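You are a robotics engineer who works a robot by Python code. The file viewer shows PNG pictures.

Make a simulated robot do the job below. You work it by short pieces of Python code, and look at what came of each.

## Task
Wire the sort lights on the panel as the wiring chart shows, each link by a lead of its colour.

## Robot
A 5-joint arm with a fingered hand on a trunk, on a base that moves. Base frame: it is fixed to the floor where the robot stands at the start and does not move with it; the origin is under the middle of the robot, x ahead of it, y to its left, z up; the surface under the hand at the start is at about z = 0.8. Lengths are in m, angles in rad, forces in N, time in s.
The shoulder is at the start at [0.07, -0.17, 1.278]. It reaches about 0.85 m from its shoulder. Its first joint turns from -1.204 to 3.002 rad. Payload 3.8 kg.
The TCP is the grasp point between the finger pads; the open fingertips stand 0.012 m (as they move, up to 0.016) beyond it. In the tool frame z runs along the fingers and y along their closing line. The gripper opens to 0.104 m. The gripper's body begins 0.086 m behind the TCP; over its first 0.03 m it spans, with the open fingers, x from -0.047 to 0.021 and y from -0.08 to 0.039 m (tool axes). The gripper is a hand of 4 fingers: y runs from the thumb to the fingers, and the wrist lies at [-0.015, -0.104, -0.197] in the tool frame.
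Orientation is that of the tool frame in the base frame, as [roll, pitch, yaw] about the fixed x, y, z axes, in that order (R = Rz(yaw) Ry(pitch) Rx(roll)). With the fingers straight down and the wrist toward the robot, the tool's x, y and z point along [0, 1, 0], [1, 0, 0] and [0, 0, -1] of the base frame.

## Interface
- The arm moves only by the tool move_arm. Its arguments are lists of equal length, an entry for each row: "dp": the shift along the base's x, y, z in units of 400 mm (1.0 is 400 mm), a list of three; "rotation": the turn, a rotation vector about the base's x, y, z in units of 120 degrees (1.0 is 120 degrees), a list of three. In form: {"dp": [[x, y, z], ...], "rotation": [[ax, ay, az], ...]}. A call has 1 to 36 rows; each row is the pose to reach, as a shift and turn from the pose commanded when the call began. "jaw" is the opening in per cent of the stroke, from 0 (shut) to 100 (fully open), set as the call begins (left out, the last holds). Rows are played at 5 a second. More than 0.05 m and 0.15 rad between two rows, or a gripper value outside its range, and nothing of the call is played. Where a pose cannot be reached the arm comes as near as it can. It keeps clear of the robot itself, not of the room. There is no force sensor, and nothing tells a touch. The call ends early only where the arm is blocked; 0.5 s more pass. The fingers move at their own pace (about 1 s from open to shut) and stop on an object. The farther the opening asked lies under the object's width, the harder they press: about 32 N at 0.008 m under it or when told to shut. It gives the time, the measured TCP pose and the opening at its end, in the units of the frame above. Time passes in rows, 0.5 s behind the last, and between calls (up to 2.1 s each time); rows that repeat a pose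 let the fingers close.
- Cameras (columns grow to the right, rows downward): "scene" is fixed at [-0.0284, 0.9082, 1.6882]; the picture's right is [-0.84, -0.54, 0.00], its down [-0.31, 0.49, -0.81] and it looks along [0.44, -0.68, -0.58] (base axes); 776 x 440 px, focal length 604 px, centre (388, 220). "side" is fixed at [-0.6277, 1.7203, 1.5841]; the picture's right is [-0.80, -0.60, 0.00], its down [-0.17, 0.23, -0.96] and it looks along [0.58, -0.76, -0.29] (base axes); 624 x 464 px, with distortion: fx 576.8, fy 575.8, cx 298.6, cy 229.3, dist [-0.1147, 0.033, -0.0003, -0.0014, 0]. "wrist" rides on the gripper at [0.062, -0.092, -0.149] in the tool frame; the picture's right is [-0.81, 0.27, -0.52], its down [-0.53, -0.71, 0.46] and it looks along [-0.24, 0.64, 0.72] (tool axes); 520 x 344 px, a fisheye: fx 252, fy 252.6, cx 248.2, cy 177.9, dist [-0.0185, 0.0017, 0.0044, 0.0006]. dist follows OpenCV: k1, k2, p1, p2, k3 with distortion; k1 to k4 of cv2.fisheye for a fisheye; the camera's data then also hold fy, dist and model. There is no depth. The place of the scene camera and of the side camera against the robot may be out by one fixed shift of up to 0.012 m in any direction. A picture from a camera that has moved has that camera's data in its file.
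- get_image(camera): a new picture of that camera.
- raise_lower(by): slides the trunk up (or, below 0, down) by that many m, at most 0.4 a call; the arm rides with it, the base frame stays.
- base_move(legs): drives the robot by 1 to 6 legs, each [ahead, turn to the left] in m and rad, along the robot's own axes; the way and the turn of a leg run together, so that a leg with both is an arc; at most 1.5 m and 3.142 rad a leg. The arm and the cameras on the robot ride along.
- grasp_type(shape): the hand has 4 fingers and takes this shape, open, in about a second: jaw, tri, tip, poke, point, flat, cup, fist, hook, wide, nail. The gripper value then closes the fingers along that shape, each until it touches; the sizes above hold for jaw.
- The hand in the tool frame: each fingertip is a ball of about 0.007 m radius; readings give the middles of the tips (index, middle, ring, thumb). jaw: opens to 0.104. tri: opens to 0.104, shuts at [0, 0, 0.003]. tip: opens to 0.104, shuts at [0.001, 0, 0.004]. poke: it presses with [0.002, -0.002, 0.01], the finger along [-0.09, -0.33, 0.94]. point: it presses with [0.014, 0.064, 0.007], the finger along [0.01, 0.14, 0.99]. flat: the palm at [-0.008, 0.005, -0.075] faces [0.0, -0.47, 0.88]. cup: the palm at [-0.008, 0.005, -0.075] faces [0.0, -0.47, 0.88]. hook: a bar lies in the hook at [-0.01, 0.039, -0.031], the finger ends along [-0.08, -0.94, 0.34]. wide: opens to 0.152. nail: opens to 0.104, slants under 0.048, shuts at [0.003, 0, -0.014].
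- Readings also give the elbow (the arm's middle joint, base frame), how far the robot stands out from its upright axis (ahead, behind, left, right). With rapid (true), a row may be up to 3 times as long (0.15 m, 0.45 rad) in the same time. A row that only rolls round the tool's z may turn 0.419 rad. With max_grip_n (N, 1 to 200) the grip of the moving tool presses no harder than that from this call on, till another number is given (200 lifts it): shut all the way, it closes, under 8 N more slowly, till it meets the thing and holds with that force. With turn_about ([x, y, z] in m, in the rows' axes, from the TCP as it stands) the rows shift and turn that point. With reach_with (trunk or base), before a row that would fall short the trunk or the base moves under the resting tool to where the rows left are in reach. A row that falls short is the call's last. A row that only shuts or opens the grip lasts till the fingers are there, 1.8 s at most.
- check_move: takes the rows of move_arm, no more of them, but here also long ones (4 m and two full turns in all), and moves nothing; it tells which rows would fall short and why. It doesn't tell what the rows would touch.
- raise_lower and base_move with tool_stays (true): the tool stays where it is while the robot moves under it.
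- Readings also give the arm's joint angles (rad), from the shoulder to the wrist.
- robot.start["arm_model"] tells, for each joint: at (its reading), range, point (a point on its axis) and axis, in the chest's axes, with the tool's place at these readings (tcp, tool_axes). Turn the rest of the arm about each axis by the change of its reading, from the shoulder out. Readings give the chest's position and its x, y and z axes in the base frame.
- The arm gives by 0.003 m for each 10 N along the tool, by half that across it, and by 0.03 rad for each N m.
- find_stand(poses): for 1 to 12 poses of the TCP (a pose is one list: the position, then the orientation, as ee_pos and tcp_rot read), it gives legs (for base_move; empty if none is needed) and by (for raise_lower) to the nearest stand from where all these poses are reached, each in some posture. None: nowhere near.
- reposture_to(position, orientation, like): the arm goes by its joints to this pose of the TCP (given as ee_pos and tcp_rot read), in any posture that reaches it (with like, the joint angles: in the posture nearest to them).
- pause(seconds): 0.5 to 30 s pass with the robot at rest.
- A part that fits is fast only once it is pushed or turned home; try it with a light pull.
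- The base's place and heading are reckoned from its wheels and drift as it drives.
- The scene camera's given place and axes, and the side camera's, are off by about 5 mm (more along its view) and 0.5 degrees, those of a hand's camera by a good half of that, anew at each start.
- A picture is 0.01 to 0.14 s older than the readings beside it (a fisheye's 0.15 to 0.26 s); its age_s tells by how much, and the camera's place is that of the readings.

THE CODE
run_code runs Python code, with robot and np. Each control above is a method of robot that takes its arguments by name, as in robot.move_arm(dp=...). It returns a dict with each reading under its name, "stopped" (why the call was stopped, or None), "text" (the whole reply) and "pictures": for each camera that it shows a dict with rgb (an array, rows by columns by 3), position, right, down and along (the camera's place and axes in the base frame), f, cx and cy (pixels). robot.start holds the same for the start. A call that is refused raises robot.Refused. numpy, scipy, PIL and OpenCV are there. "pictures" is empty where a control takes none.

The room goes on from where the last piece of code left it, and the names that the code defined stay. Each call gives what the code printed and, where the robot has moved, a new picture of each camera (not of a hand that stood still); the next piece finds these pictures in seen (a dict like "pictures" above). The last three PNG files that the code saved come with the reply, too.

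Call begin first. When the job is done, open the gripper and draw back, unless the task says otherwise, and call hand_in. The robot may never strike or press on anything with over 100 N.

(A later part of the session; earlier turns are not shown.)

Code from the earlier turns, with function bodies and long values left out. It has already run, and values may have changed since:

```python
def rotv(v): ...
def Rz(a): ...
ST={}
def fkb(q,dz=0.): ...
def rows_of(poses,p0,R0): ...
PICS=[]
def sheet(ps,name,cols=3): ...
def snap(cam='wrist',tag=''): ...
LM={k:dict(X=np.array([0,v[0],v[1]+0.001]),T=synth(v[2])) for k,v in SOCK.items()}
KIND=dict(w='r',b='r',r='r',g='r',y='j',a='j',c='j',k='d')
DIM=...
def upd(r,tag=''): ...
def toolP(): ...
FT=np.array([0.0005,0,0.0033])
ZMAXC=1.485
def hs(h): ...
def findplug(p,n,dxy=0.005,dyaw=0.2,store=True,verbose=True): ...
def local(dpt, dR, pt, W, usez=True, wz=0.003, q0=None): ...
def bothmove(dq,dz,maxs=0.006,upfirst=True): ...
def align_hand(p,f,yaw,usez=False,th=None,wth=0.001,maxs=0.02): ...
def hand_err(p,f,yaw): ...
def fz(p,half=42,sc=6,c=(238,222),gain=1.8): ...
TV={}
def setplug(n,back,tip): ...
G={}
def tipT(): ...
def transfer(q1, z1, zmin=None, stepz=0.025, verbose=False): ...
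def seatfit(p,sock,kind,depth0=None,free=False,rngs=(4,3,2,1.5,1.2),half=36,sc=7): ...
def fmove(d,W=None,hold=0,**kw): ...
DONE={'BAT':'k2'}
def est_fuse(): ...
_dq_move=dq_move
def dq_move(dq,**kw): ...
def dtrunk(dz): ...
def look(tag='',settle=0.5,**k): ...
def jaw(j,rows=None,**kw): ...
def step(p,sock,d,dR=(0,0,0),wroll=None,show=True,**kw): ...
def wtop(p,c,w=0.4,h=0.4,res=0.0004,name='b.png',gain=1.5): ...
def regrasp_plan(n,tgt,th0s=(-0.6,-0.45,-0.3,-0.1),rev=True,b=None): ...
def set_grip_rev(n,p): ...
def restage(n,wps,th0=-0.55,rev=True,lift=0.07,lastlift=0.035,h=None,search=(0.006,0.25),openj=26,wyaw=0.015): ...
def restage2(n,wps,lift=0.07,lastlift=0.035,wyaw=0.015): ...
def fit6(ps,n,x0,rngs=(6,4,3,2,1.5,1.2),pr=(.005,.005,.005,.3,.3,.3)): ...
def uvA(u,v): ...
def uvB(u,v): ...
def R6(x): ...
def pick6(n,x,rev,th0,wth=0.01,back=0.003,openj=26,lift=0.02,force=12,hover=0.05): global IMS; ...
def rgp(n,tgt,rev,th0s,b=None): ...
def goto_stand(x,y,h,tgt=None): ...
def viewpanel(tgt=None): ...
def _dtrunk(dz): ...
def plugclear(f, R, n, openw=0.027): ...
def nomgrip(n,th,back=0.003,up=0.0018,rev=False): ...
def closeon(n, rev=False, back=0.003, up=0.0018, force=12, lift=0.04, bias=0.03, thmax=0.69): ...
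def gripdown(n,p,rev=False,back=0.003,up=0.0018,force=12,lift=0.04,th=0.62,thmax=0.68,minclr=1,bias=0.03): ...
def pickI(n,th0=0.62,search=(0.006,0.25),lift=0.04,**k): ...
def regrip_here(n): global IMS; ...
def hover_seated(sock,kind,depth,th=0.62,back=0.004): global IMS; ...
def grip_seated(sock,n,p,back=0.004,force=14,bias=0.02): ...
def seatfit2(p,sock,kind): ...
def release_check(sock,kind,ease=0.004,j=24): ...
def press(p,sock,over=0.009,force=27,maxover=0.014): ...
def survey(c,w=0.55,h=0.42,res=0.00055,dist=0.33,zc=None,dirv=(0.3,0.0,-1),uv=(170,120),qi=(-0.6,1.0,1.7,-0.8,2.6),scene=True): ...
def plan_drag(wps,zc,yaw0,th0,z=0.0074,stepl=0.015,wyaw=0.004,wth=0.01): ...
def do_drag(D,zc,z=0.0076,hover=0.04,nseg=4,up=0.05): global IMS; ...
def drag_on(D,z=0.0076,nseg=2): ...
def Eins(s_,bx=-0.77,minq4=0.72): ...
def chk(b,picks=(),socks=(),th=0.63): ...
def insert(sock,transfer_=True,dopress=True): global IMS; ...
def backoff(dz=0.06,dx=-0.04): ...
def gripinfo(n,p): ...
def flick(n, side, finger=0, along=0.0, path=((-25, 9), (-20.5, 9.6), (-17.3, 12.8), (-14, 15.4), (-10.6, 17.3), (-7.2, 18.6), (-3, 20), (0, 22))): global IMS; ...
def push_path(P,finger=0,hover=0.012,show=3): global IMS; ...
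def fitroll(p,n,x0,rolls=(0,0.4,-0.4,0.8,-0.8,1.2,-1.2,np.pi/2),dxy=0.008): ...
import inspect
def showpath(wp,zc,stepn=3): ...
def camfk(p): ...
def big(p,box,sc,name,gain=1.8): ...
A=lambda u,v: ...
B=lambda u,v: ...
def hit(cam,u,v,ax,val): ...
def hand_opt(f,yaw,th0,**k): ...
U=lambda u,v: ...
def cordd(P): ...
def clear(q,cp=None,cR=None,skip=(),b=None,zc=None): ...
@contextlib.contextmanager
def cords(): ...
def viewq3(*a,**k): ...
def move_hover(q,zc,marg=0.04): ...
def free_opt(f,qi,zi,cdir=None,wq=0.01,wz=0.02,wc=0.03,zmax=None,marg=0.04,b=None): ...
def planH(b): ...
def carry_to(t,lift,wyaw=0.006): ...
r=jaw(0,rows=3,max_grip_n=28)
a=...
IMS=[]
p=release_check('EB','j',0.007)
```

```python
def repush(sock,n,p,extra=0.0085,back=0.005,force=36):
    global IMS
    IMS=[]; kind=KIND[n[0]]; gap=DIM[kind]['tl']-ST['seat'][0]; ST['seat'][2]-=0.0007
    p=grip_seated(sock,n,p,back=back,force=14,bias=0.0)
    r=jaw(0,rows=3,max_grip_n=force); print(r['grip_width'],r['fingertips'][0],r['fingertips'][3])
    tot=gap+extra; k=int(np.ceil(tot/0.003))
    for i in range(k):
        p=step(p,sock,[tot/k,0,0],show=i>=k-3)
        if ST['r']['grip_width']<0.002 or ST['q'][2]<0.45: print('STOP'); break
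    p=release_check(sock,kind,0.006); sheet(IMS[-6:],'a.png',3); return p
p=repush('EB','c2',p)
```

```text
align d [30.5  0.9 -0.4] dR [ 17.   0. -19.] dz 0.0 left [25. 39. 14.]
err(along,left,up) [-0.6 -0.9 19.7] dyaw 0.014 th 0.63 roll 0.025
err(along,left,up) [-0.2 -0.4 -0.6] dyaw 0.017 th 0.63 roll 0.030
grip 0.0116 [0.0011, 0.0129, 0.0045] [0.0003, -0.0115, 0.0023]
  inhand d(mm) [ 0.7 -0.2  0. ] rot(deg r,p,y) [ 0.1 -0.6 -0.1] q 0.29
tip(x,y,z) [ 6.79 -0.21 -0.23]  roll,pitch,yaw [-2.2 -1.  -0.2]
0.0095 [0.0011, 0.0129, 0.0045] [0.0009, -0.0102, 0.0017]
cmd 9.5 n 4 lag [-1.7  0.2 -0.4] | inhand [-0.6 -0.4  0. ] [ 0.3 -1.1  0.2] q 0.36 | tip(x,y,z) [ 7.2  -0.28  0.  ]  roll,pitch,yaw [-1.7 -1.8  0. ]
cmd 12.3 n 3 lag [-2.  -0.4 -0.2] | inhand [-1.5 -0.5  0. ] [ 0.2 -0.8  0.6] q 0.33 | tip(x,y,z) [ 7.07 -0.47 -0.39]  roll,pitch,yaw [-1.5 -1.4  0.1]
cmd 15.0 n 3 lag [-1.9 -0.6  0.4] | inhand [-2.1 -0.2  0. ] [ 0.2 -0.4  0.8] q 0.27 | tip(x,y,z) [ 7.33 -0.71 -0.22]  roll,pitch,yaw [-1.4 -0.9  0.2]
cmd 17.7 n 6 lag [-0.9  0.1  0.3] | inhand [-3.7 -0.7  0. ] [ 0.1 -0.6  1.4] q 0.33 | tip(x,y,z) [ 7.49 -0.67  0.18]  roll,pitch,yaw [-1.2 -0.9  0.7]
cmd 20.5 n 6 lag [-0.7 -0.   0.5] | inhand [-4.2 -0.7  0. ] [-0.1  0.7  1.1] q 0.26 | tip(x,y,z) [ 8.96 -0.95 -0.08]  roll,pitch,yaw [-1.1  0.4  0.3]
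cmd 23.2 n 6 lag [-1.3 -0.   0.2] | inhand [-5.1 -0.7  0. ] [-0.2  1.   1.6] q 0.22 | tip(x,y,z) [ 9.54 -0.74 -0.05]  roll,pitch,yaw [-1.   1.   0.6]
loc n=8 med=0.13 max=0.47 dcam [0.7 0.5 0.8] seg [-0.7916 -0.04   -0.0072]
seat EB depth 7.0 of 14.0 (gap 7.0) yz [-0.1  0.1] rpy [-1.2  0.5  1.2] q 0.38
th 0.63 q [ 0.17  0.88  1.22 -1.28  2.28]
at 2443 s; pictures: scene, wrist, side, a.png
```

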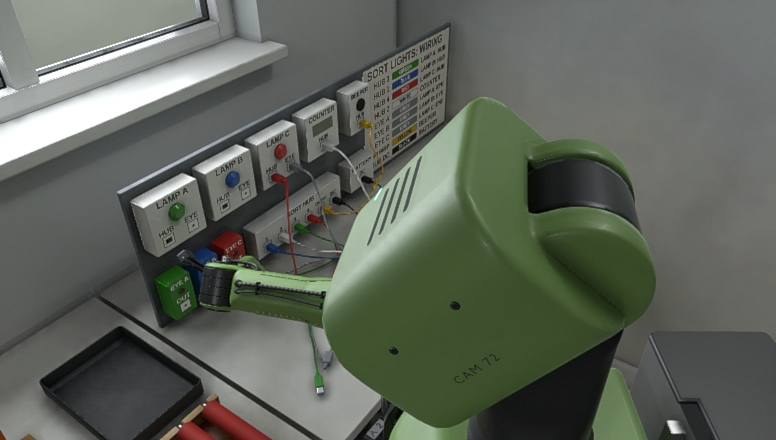

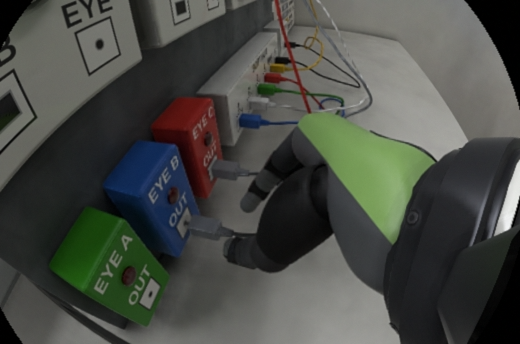

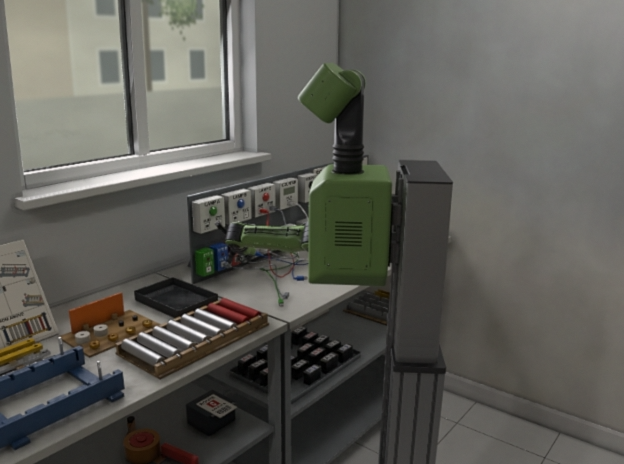

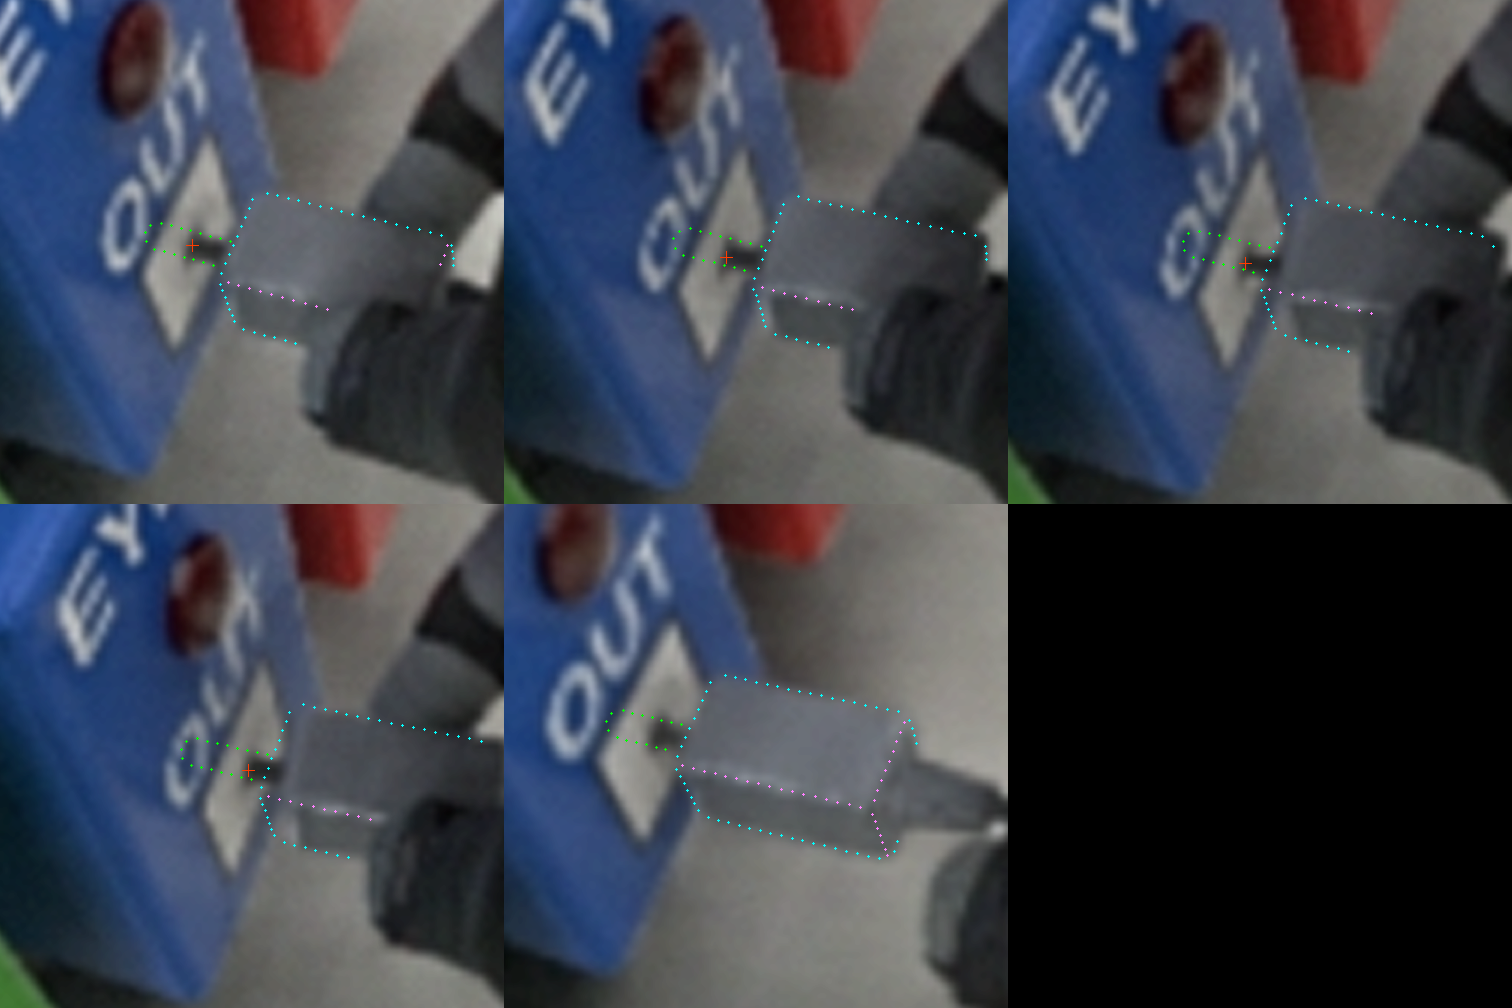

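```python
def wiggle(adv,amp=0.0009,n=8):
    # push ahead by adv while circling a little across the axis, ending on the axis
    q0=ST['q'].copy(); W=np.diag([0.01,0.05,0.05]); qs=[]
    for i in range(1,n+1):
        a=2*np.pi*i/(n-1); s=0 if i==n else amp
        d=np.array([adv*min(1,i/3),s*np.cos(a),s*np.sin(a)])
        qs.append(q0+local(d,np.zeros(3),tipT(),W,False)[0])
    p0,R0=fkb(q0); dp,ro=rows_of([fkb(q) for q in qs],p0,R0)
    r=upd(robot.move_arm(dp=dp,rotation=ro),'wig'); est_fuse(); return r
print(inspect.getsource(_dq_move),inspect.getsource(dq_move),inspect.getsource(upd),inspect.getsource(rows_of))
```

```text
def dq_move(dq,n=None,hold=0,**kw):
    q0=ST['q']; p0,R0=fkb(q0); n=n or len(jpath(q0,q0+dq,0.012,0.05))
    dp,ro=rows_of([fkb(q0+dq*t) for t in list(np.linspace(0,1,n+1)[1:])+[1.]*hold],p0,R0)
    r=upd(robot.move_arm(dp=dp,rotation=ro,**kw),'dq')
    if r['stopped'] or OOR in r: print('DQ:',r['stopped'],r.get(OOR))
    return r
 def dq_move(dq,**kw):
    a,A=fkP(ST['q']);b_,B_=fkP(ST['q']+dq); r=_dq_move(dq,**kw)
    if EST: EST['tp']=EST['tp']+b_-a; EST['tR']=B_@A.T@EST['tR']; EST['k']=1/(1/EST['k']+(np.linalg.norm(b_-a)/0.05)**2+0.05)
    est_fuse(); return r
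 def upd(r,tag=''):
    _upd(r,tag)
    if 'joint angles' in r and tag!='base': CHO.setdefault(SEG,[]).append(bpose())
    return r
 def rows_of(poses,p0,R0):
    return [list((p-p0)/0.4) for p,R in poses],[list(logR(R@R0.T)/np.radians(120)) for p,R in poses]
at 2443 s; pictures: none, as the robot has not moved
```

```python
def regrip2(sock,n,p,yoff=-0.0018,back=0.005,force=34):
    global IMS
    IMS=[]; kind=KIND[n[0]]; x=ST['seat'].copy(); R=rotv(x[3:]); c=LM[sock]['X']+R@[x[0]-DIM[kind]['tl']-0.013,0,0]
    f=c+[-back,yoff,0.0004]
    align_hand(p,f+[-0.002,0,0.02],0.02,wth=0.02); p=look(skip=(sock,),verbose=False)
    d=f-(p['tp']+p['tR']@FT); fmove([d[0],d[1],0]); dtrunk(d[2])
    p=look(skip=(sock,),verbose=False); print(hand_err(p,f,0.02))
    r=jaw(0,max_grip_n=14); r=jaw(0,rows=3,max_grip_n=force); print('grip',r['grip_width'],r['fingertips'][0],r['fingertips'][3]); p=look(skip=(sock,),verbose=False)
    G.clear(); G.update(n=n,kind=kind,R0=p['tR'].T@R,t0=p['tR'].T@(c-p['tp']),x=np.zeros(6)); G['piv']=G['R0'].T@(FT-G['t0']); G['R'],G['t']=G['R0'],G['t0']
    IMS.append(fz(p,half=36,sc=7,c=(226,218),gain=2.2)); return p
def wpush(k,adv=0.0028,amp=0.001):
    for i in range(k):
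        r=wiggle(adv,amp); a=snap(); IMS.append(fz(a,half=36,sc=7,c=(226,218),gain=2.2)); print(r['grip_width'],r['fingertips'][0],r['fingertips'][3],(toolP()[0]*1000).round(1))
p=regrip2('EB','c2',p); print((toolP()[0]*1000).round(1)); wpush(5); sheet(IMS,'a.png',3)
```

```text
align d [26.8 -2.7 -0.4] dR [ 9.  0. 21.] dz 0.0 left [15. 20.  8.]
err(along,left,up) [ 0.4 -0.4  0.2] dyaw 0.008 th 0.61 roll 0.020
grip 0.0069 [0.0009, 0.0095, 0.0038] [0.0013, -0.0118, 0.0021]
[-27.4 314.5 861.2]
0.0068 [0.0009, 0.0095, 0.0038] [0.0001, -0.0111, 0.0018] [-26.  314.3 859.2]
0.0069 [0.0009, 0.0095, 0.0038] [0.0001, -0.0111, 0.0018] [-25.3 313.5 859.8]
0.0069 [0.0009, 0.0095, 0.0038] [-0.0014, -0.0107, 0.0025] [-25.9 313.6 858.9]
0.0069 [0.0009, 0.0112, 0.0037] [-0.0036, -0.0108, 0.002] [-23.6 313.9 859.9]
0.0068 [0.0009, 0.0112, 0.0037] [-0.0052, -0.0111, 0.0012] [-21.2 314.6 858.8]
at 2459 s; pictures: scene, wrist, side, a.png
```

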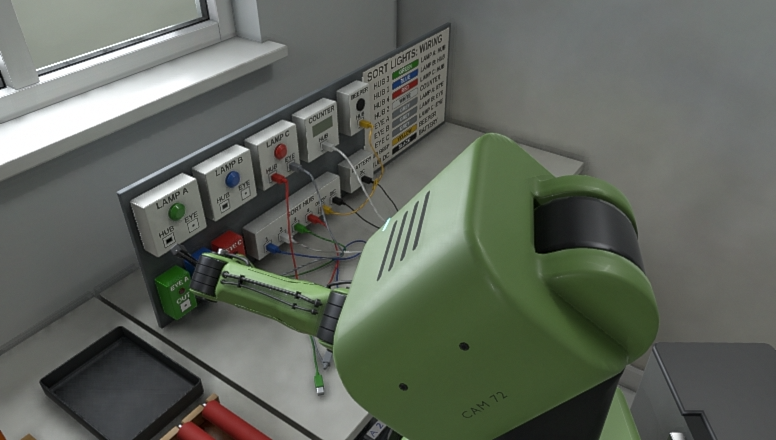

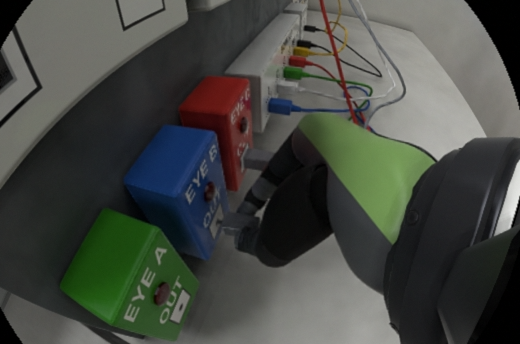

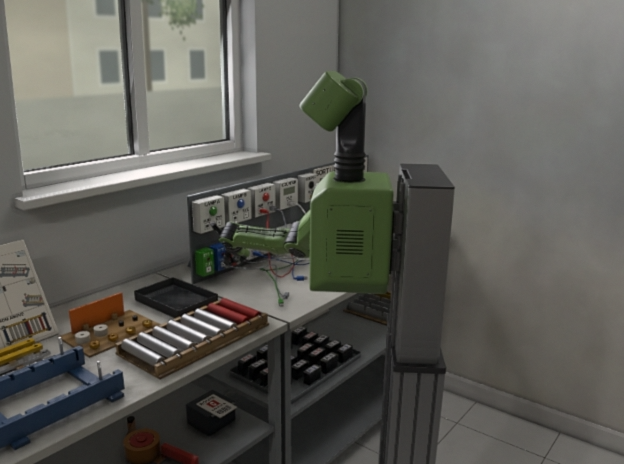

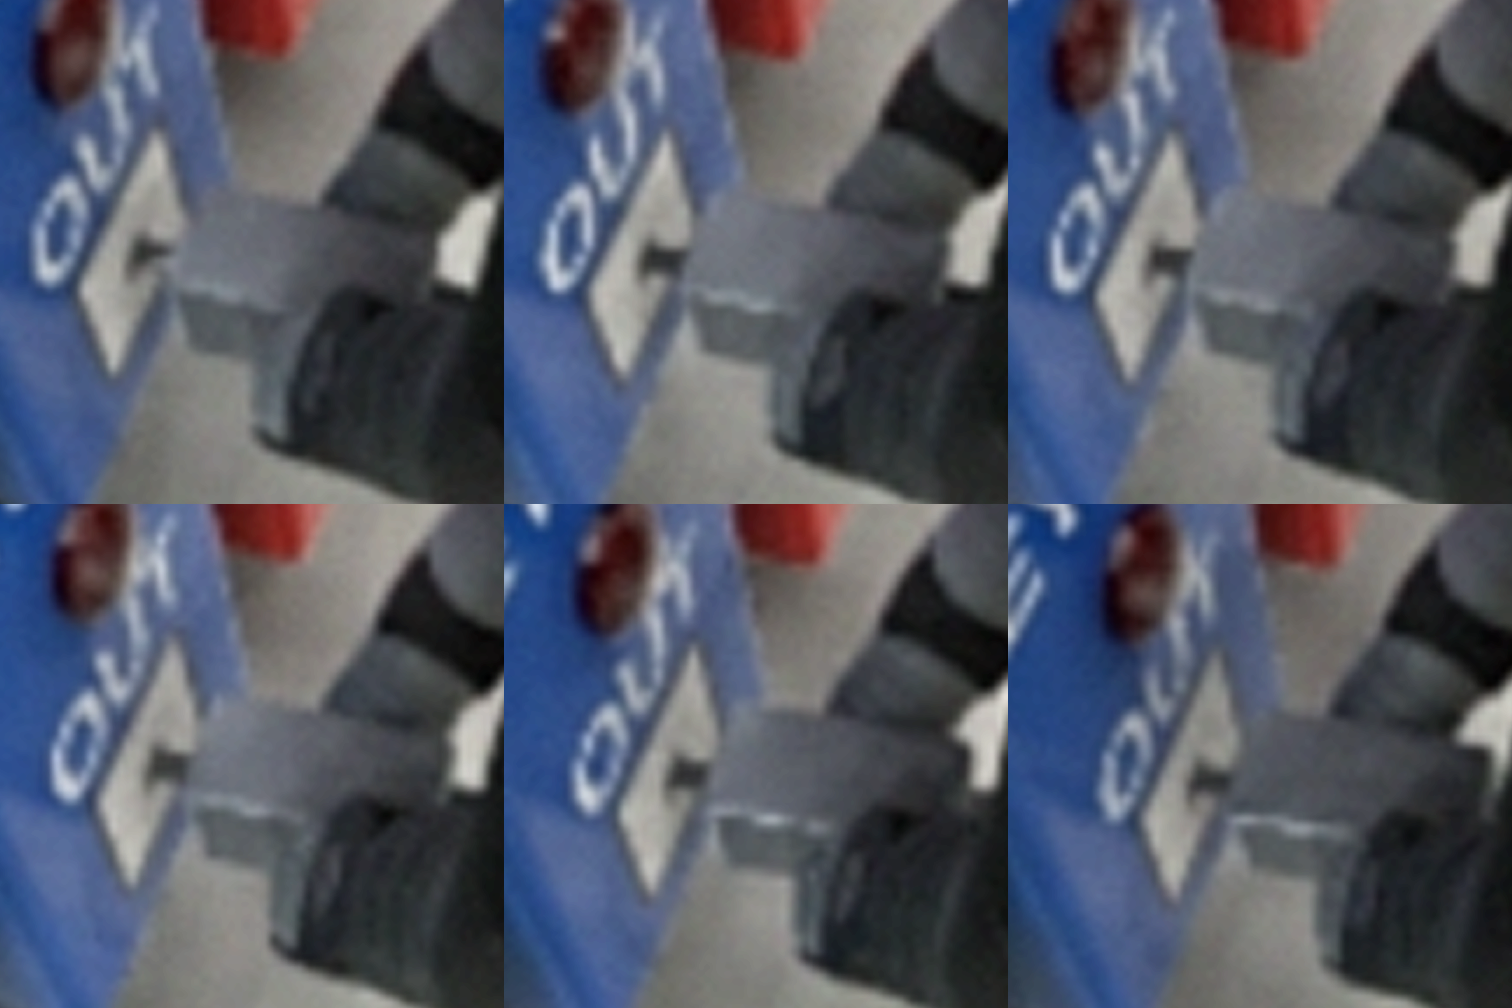

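```python
IMS=[]; p=release_check('EB','j',0.008)
def regrip2(sock,n,p,yoff=-0.001,back=0.004,force=34,yaw=-0.2):
    global IMS
    IMS=[]; kind=KIND[n[0]]; x=ST['seat'].copy(); R=rotv(x[3:]); c=LM[sock]['X']+R@[x[0]-DIM[kind]['tl']-0.013,0,0]
    f=c+[-back,yoff,0.0004]
    h=hand_opt(f,yaw,0.62,wth=0.02,zmax=ZMAXC-0.02,mp=0.003,qi=ST['q']); print(hs(h))
    bothmove(h['q']-ST['q'],h['zc']+0.02-ST['cp'][2],0.008); p=look(skip=(sock,),verbose=False)
    d=f-(p['tp']+p['tR']@FT); fmove([d[0],d[1],0]); dtrunk(d[2])
    p=look(skip=(sock,),verbose=False); print(hand_err(p,f,yaw))
    r=jaw(0,max_grip_n=14); r=jaw(0,rows=3,max_grip_n=force); print('grip',r['grip_width'],r['fingertips'][0],r['fingertips'][3]); p=look(skip=(sock,),verbose=False)
    G.clear(); G.update(n=n,kind=kind,R0=p['tR'].T@R,t0=p['tR'].T@(c-p['tp']),x=np.zeros(6)); G['piv']=G['R0'].T@(FT-G['t0']); G['R'],G['t']=G['R0'],G['t0']
    IMS.append(fz(p,half=36,sc=7,c=(226,218),gain=2.2)); return p
x=ST['seat']; c=LM['EB']['X']+[x[0]-0.027-0.004,0,0]
for yw in (-0.1,-0.2): print(hs(hand_opt(c,yw,0.62,wth=0.02,zmax=ZMAXC-0.02,mp=0.003,qi=ST['q'])))
```

```text
loc n=9 med=0.14 max=0.22 dcam [ 0.8 -0.2  0.8] seg [-0.7913 -0.0397 -0.0076]
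seat EB depth 8.0 of 14.0 (gap 6.0) yz [-0.1  0.1] rpy [-1.1  0.6  1.2] q 0.34
th 0.62 q [ 0.16  0.88  1.23 -1.28  2.26]
q [ 0.44  0.92  1.2  -1.5   2.12] zc 1.151 err [-0. -0.  0.] dyaw 0.00 th 0.62 roll 0.00
q [ 0.55  0.97  1.28 -1.68  2.11] zc 1.071 err [-0.8 -0.5  0. ] dyaw 0.02 th 0.66 roll 0.02
at 2465 s; pictures: scene, wrist, side
```

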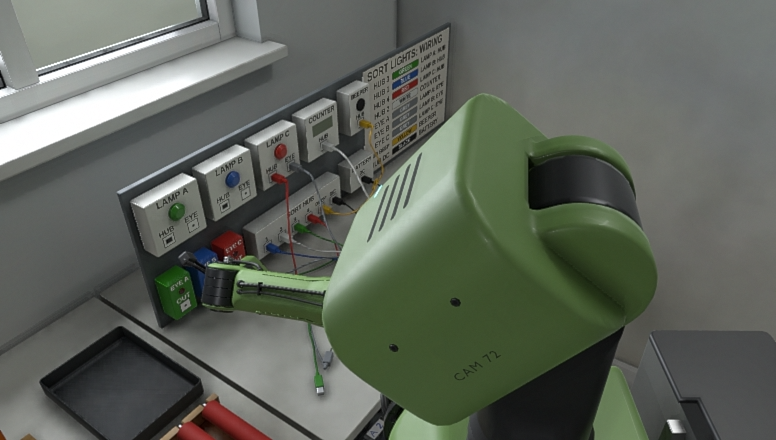

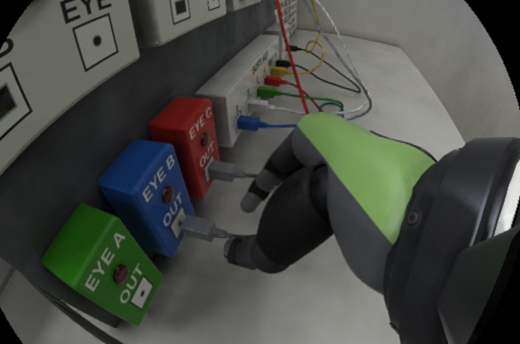

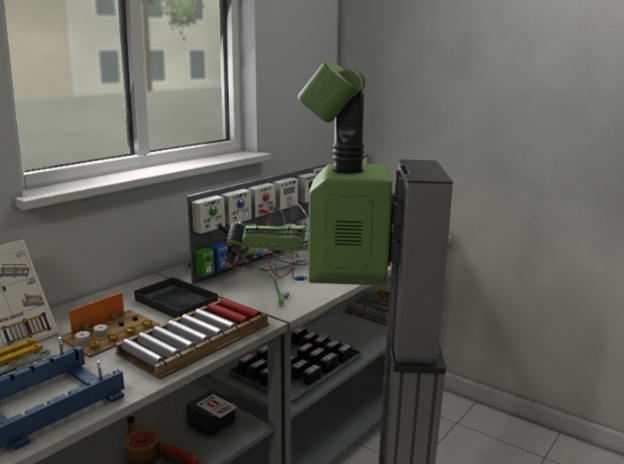

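```python
def regrip2(sock,n,yoff=-0.001,back=0.004,force=34,yaw=-0.13,th=0.66):
    global IMS
    IMS=[]; kind=KIND[n[0]]; x=ST['seat'].copy(); R=rotv(x[3:]); c=LM[sock]['X']+R@[x[0]-DIM[kind]['tl']-0.013,0,0]
    f=c+[-back,yoff,0.0004]
    h=hand_opt(f,yaw,th,wth=0.02,zmax=ZMAXC-0.022,mp=0.003,qi=ST['q']); print(hs(h))
    dq=local(np.array([-0.035,0,0]),np.zeros(3),FT,np.eye(3)*0.03,False,q0=h['q'])[0]
    transfer(h['q']+dq,h['zc']+0.022); p=look(skip=(sock,),verbose=False); dq_move(h['q']-ST['q']); p=look(skip=(sock,),verbose=False); print(hand_err(p,f,yaw))
    d=f-(p['tp']+p['tR']@FT); fmove([d[0],d[1],0]); dtrunk(d[2])
    p=look(skip=(sock,),verbose=False); print(hand_err(p,f,yaw))
    r=jaw(0,max_grip_n=14); r=jaw(0,rows=3,max_grip_n=force); print('grip',r['grip_width'],r['fingertips'][0],r['fingertips'][3]); p=look(skip=(sock,),verbose=False)
    G.clear(); G.update(n=n,kind=kind,R0=p['tR'].T@R,t0=p['tR'].T@(c-p['tp']),x=np.zeros(6)); G['piv']=G['R0'].T@(FT-G['t0']); G['R'],G['t']=G['R0'],G['t0']
    IMS.append(fz(p,half=36,sc=7,c=(226,218),gain=2.2)); return p
p=regrip2('EB','c2'); print((toolP()[0]*1000).round(1)); wpush(4,amp=0.0008); sheet(IMS,'a.png',3)
```

```text
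q [ 0.45  0.95  1.25 -1.56  2.15] zc 1.121 err [-0. -0.  0.] dyaw 0.00 th 0.66 roll 0.00
err(along,left,up) [ 1.3  1.  21.4] dyaw 0.003 th 0.65 roll -0.000
err(along,left,up) [ 0.1 -0.9  0.1] dyaw -0.001 th 0.66 roll -0.005
grip 0.0025 [0.0078, -0.0253, -0.0128] [-0.0054, 0.0124, -0.0079]
[-25.  315.3 860.5]
0.0 [0.0072, -0.0234, -0.0097] [-0.0024, 0.0159, -0.0077] [-22.1 315.8 860.2]
0.0 [0.0072, -0.0234, -0.0097] [-0.0033, 0.0169, -0.0082] [-19.3 315.9 859.9]
0.0 [0.0072, -0.0234, -0.0097] [-0.0033, 0.0169, -0.0082] [-15.9 315.  859.4]
0.0 [0.0071, -0.0238, -0.0105] [-0.0033, 0.0169, -0.0082] [-14.3 314.8 859.7]
at 2492 s; pictures: scene, wrist, side, a.png
```

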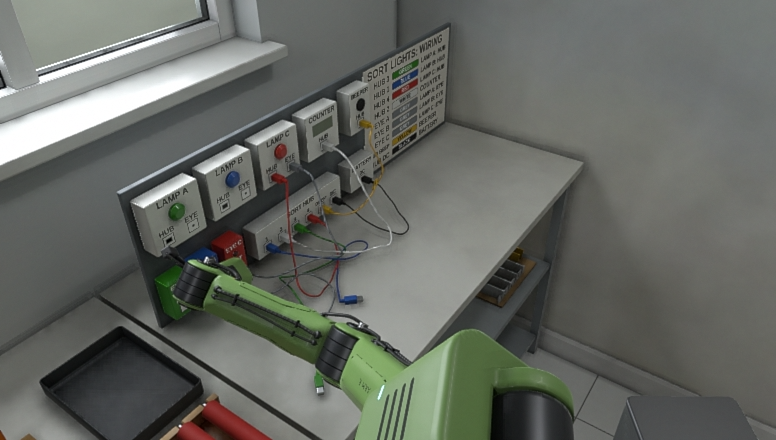

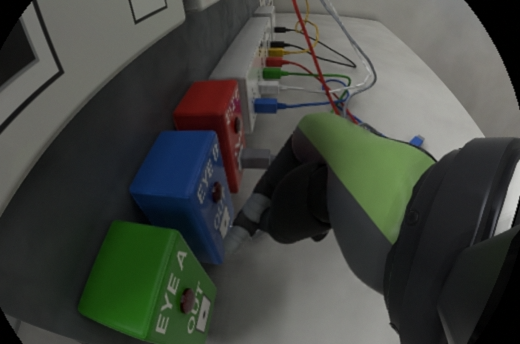

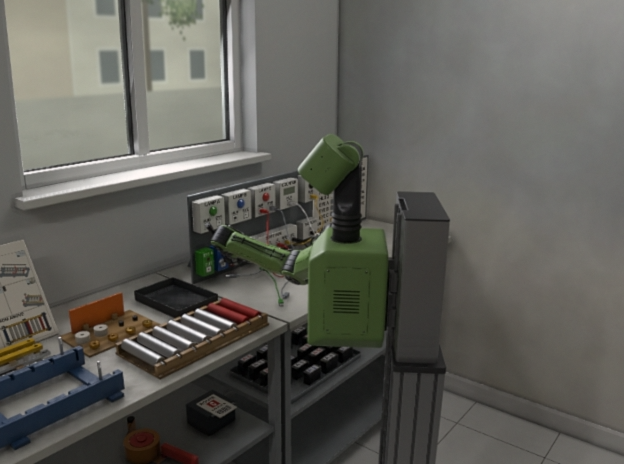

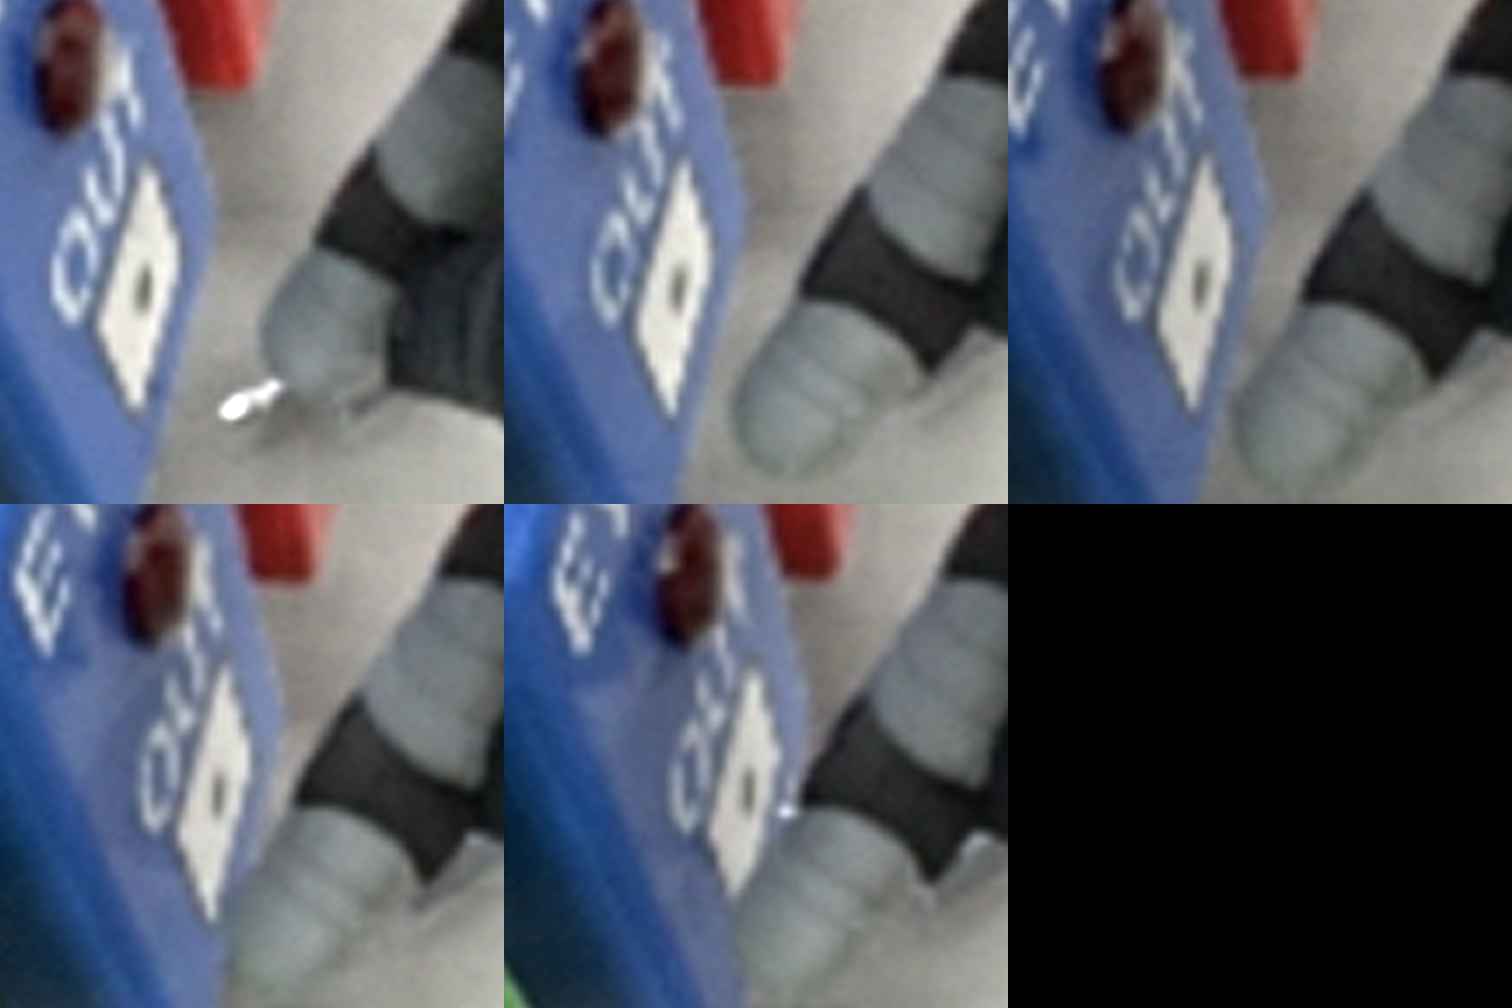

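```python
fmove([-0.03,0,0]); dtrunk(0.02); r=jaw(40,rows=6,max_grip_n=14); print(r['fingertips']); r=jaw(24); print(r['fingertips'])
dtrunk(0.04); fmove([-0.04,0,0]); p=look()
sheet([fz(a,half=36,sc=7,c=(226,218),gain=2.2) for a in PICS[-9:-5]],'a.png',2)
```

```text
[[0.0, 0.0285, 0.0035], [-0.0091, -0.0039, -0.0474], [-0.025, -0.0068, -0.0565], [0.0007, -0.0279, 0.003]]
[[0.001, 0.0176, 0.0033], [-0.0091, -0.0039, -0.0474], [-0.0248, -0.0079, -0.0554], [-0.0001, -0.0192, 0.0036]]
loc n=14 med=0.08 max=0.34 dcam [-0.6 -0.4  0.8] seg [-0.7914 -0.04   -0.0072]
at 2501 s; pictures: scene, wrist, side, a.png
```

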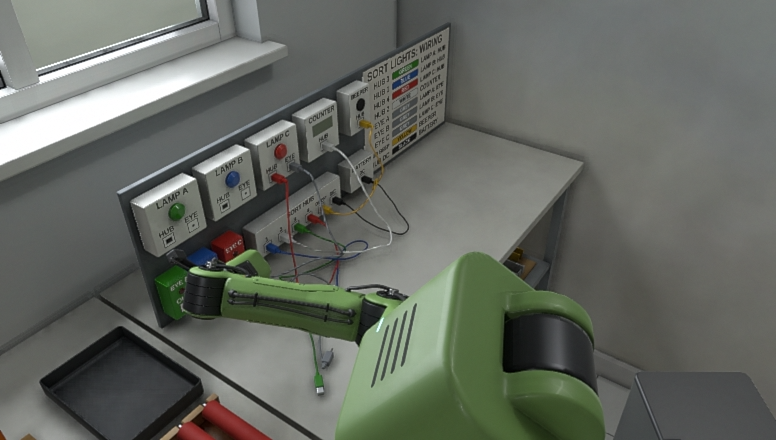

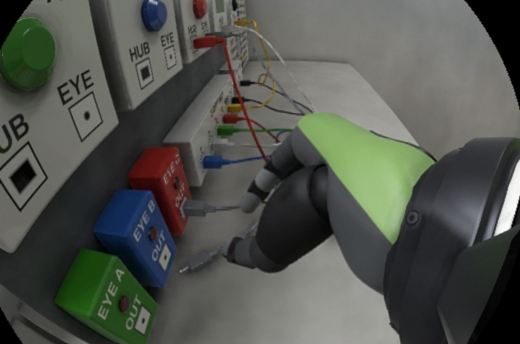

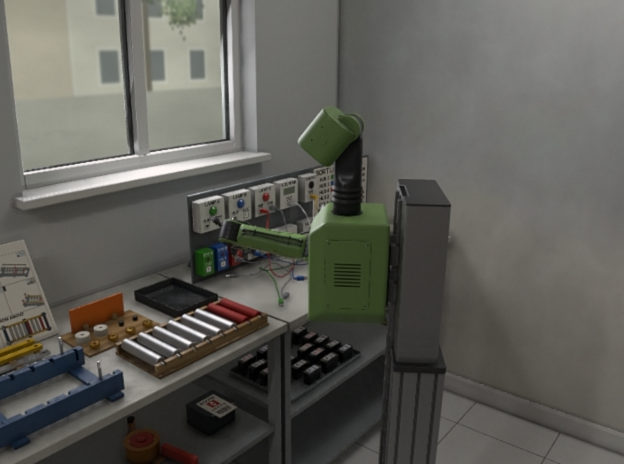

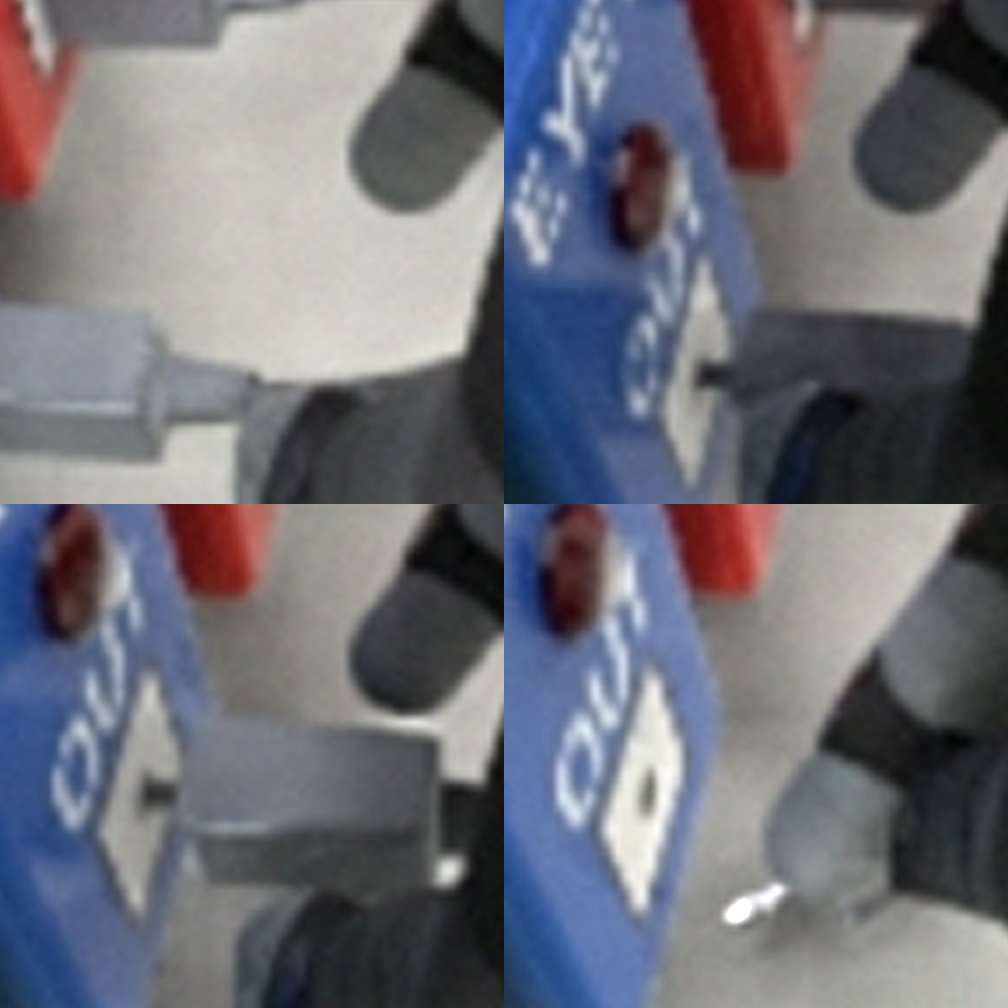

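```python
DONE.pop('EB',None)
wtop(p,(-0.07,0.32),0.2,0.16,0.0002,name='a.png',gain=2.0); TVa=dict(TV); pa=p
backoff(0.08,-0.06)
p=survey((-0.2,0.28),w=0.45,h=0.42,res=0.00045,scene=False)
```

```text
view q [-1.1   1.24  1.85 -0.81  2.95] tcp [-0.352  0.318  0.887] cam [-0.381  0.371  1.062] pix [178. 137.] [(0.07, 'tip'), (0.101, 'tip'), (0.899, 'upper')]
  path [(0.069, 'tip'), (0.062, 'tip')] ends (0.118, 'tip') (0.101, 'tip')
loc n=8 med=0.04 max=0.06 dcam [-0.1  0.6 -0.3] seg [-0.7914 -0.04   -0.007 ]
at 2511 s; pictures: scene, wrist, side, a.png, b.png
```

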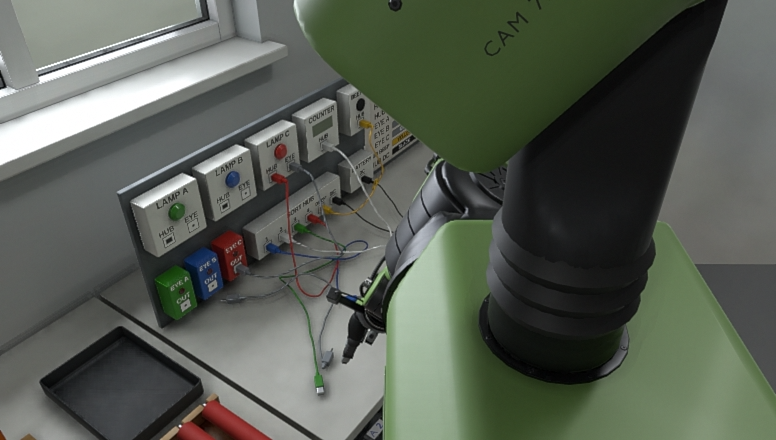

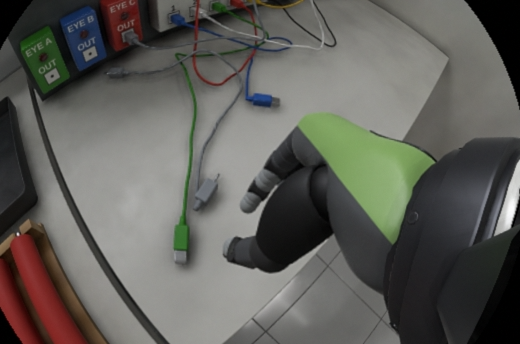

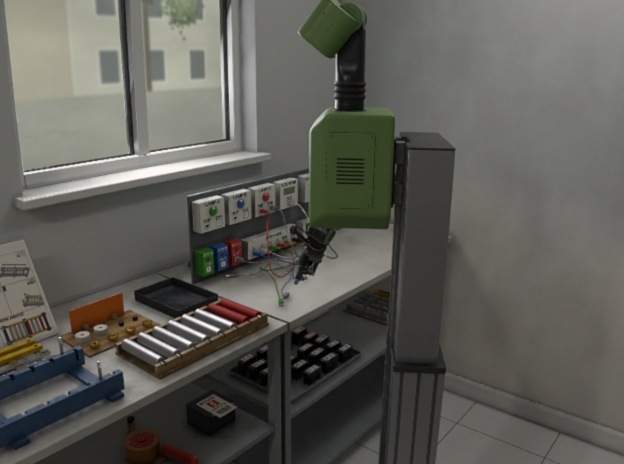

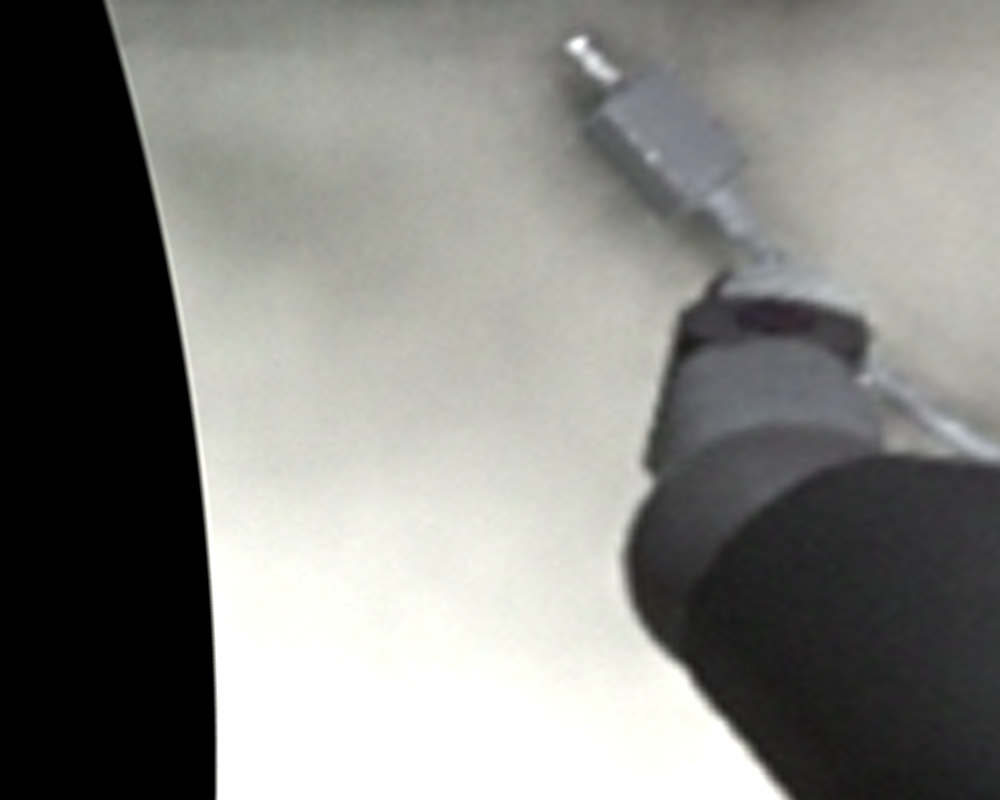

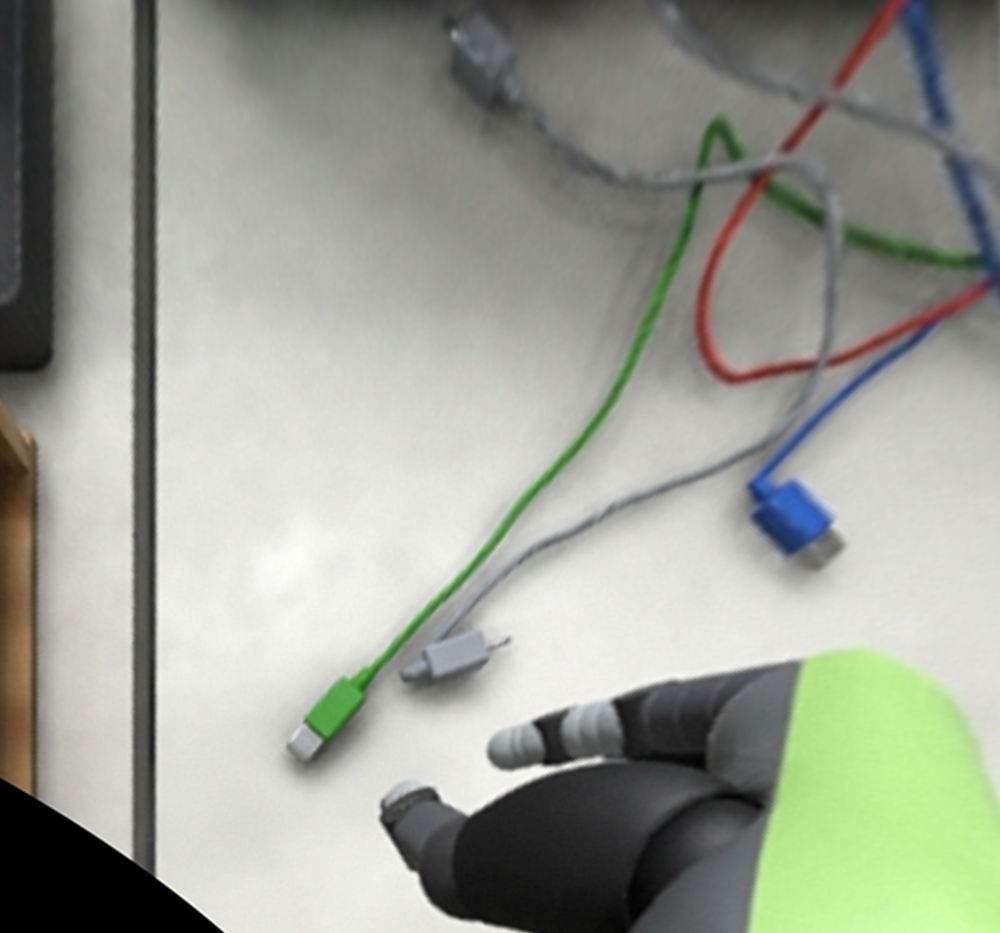

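```python
setplug('c1',(426,664),(511,639)); setplug('b1',(772,497),(832,555)); setplug('g1',(348,686),(296,752))
ims=[findplug(p,n,0.006,0.25) for n in ('c1','b1','g1')]
TVb=dict(TV); TV.update(TVa); setplug('c2',(712,195),(574,38)); TV.update(TVb)
ims.append(findplug(pa,'c2',0.005,0.2)); sheet(ims,'a.png',2)
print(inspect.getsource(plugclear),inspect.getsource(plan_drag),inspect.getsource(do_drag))
```

```text
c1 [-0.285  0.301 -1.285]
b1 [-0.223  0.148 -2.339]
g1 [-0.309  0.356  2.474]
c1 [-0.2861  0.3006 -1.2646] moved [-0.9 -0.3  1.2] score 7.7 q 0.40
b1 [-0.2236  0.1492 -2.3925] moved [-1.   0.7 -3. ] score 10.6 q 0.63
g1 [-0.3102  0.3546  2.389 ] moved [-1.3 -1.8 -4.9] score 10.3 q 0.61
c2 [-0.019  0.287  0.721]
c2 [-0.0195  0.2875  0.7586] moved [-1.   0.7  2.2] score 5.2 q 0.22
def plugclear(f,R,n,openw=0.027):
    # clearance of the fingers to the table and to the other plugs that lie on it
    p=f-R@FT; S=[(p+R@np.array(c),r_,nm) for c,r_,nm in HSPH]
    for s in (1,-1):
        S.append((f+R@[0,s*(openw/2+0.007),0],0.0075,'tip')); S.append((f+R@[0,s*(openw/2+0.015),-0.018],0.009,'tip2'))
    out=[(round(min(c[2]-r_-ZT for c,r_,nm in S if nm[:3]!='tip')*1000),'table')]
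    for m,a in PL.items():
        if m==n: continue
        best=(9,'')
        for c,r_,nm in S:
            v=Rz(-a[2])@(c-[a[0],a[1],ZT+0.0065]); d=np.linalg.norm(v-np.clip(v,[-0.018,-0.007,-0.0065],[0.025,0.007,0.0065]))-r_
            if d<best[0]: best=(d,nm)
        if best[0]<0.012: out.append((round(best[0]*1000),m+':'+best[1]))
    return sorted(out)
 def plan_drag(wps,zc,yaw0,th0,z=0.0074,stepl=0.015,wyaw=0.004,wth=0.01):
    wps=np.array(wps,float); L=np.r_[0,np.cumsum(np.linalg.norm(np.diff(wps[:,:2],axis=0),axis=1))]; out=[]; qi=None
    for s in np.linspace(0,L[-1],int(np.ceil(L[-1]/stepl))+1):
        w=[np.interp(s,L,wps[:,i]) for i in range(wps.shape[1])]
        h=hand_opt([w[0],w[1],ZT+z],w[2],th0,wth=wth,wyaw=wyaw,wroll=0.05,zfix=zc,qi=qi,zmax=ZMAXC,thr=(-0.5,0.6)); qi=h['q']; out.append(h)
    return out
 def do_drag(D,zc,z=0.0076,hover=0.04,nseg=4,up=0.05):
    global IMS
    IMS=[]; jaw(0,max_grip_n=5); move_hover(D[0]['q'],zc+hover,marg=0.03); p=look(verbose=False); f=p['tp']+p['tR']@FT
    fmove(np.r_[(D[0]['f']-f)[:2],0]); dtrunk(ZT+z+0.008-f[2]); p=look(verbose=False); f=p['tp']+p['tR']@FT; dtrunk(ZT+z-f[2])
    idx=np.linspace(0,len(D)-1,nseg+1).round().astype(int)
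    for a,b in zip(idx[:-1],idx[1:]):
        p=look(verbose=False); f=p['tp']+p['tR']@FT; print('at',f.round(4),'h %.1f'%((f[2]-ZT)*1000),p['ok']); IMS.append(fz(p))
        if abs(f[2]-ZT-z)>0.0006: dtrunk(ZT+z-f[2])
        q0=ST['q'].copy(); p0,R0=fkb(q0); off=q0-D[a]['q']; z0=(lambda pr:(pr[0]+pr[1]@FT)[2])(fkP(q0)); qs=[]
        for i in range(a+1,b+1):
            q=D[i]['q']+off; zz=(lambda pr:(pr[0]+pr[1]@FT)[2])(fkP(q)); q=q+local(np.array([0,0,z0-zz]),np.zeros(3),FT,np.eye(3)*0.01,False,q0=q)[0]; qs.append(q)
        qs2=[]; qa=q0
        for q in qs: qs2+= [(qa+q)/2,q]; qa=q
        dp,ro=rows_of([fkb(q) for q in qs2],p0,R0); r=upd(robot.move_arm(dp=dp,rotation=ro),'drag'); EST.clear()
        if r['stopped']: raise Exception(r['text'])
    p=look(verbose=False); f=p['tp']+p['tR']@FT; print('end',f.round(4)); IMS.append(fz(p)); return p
at 2511 s; pictures: a.png
```

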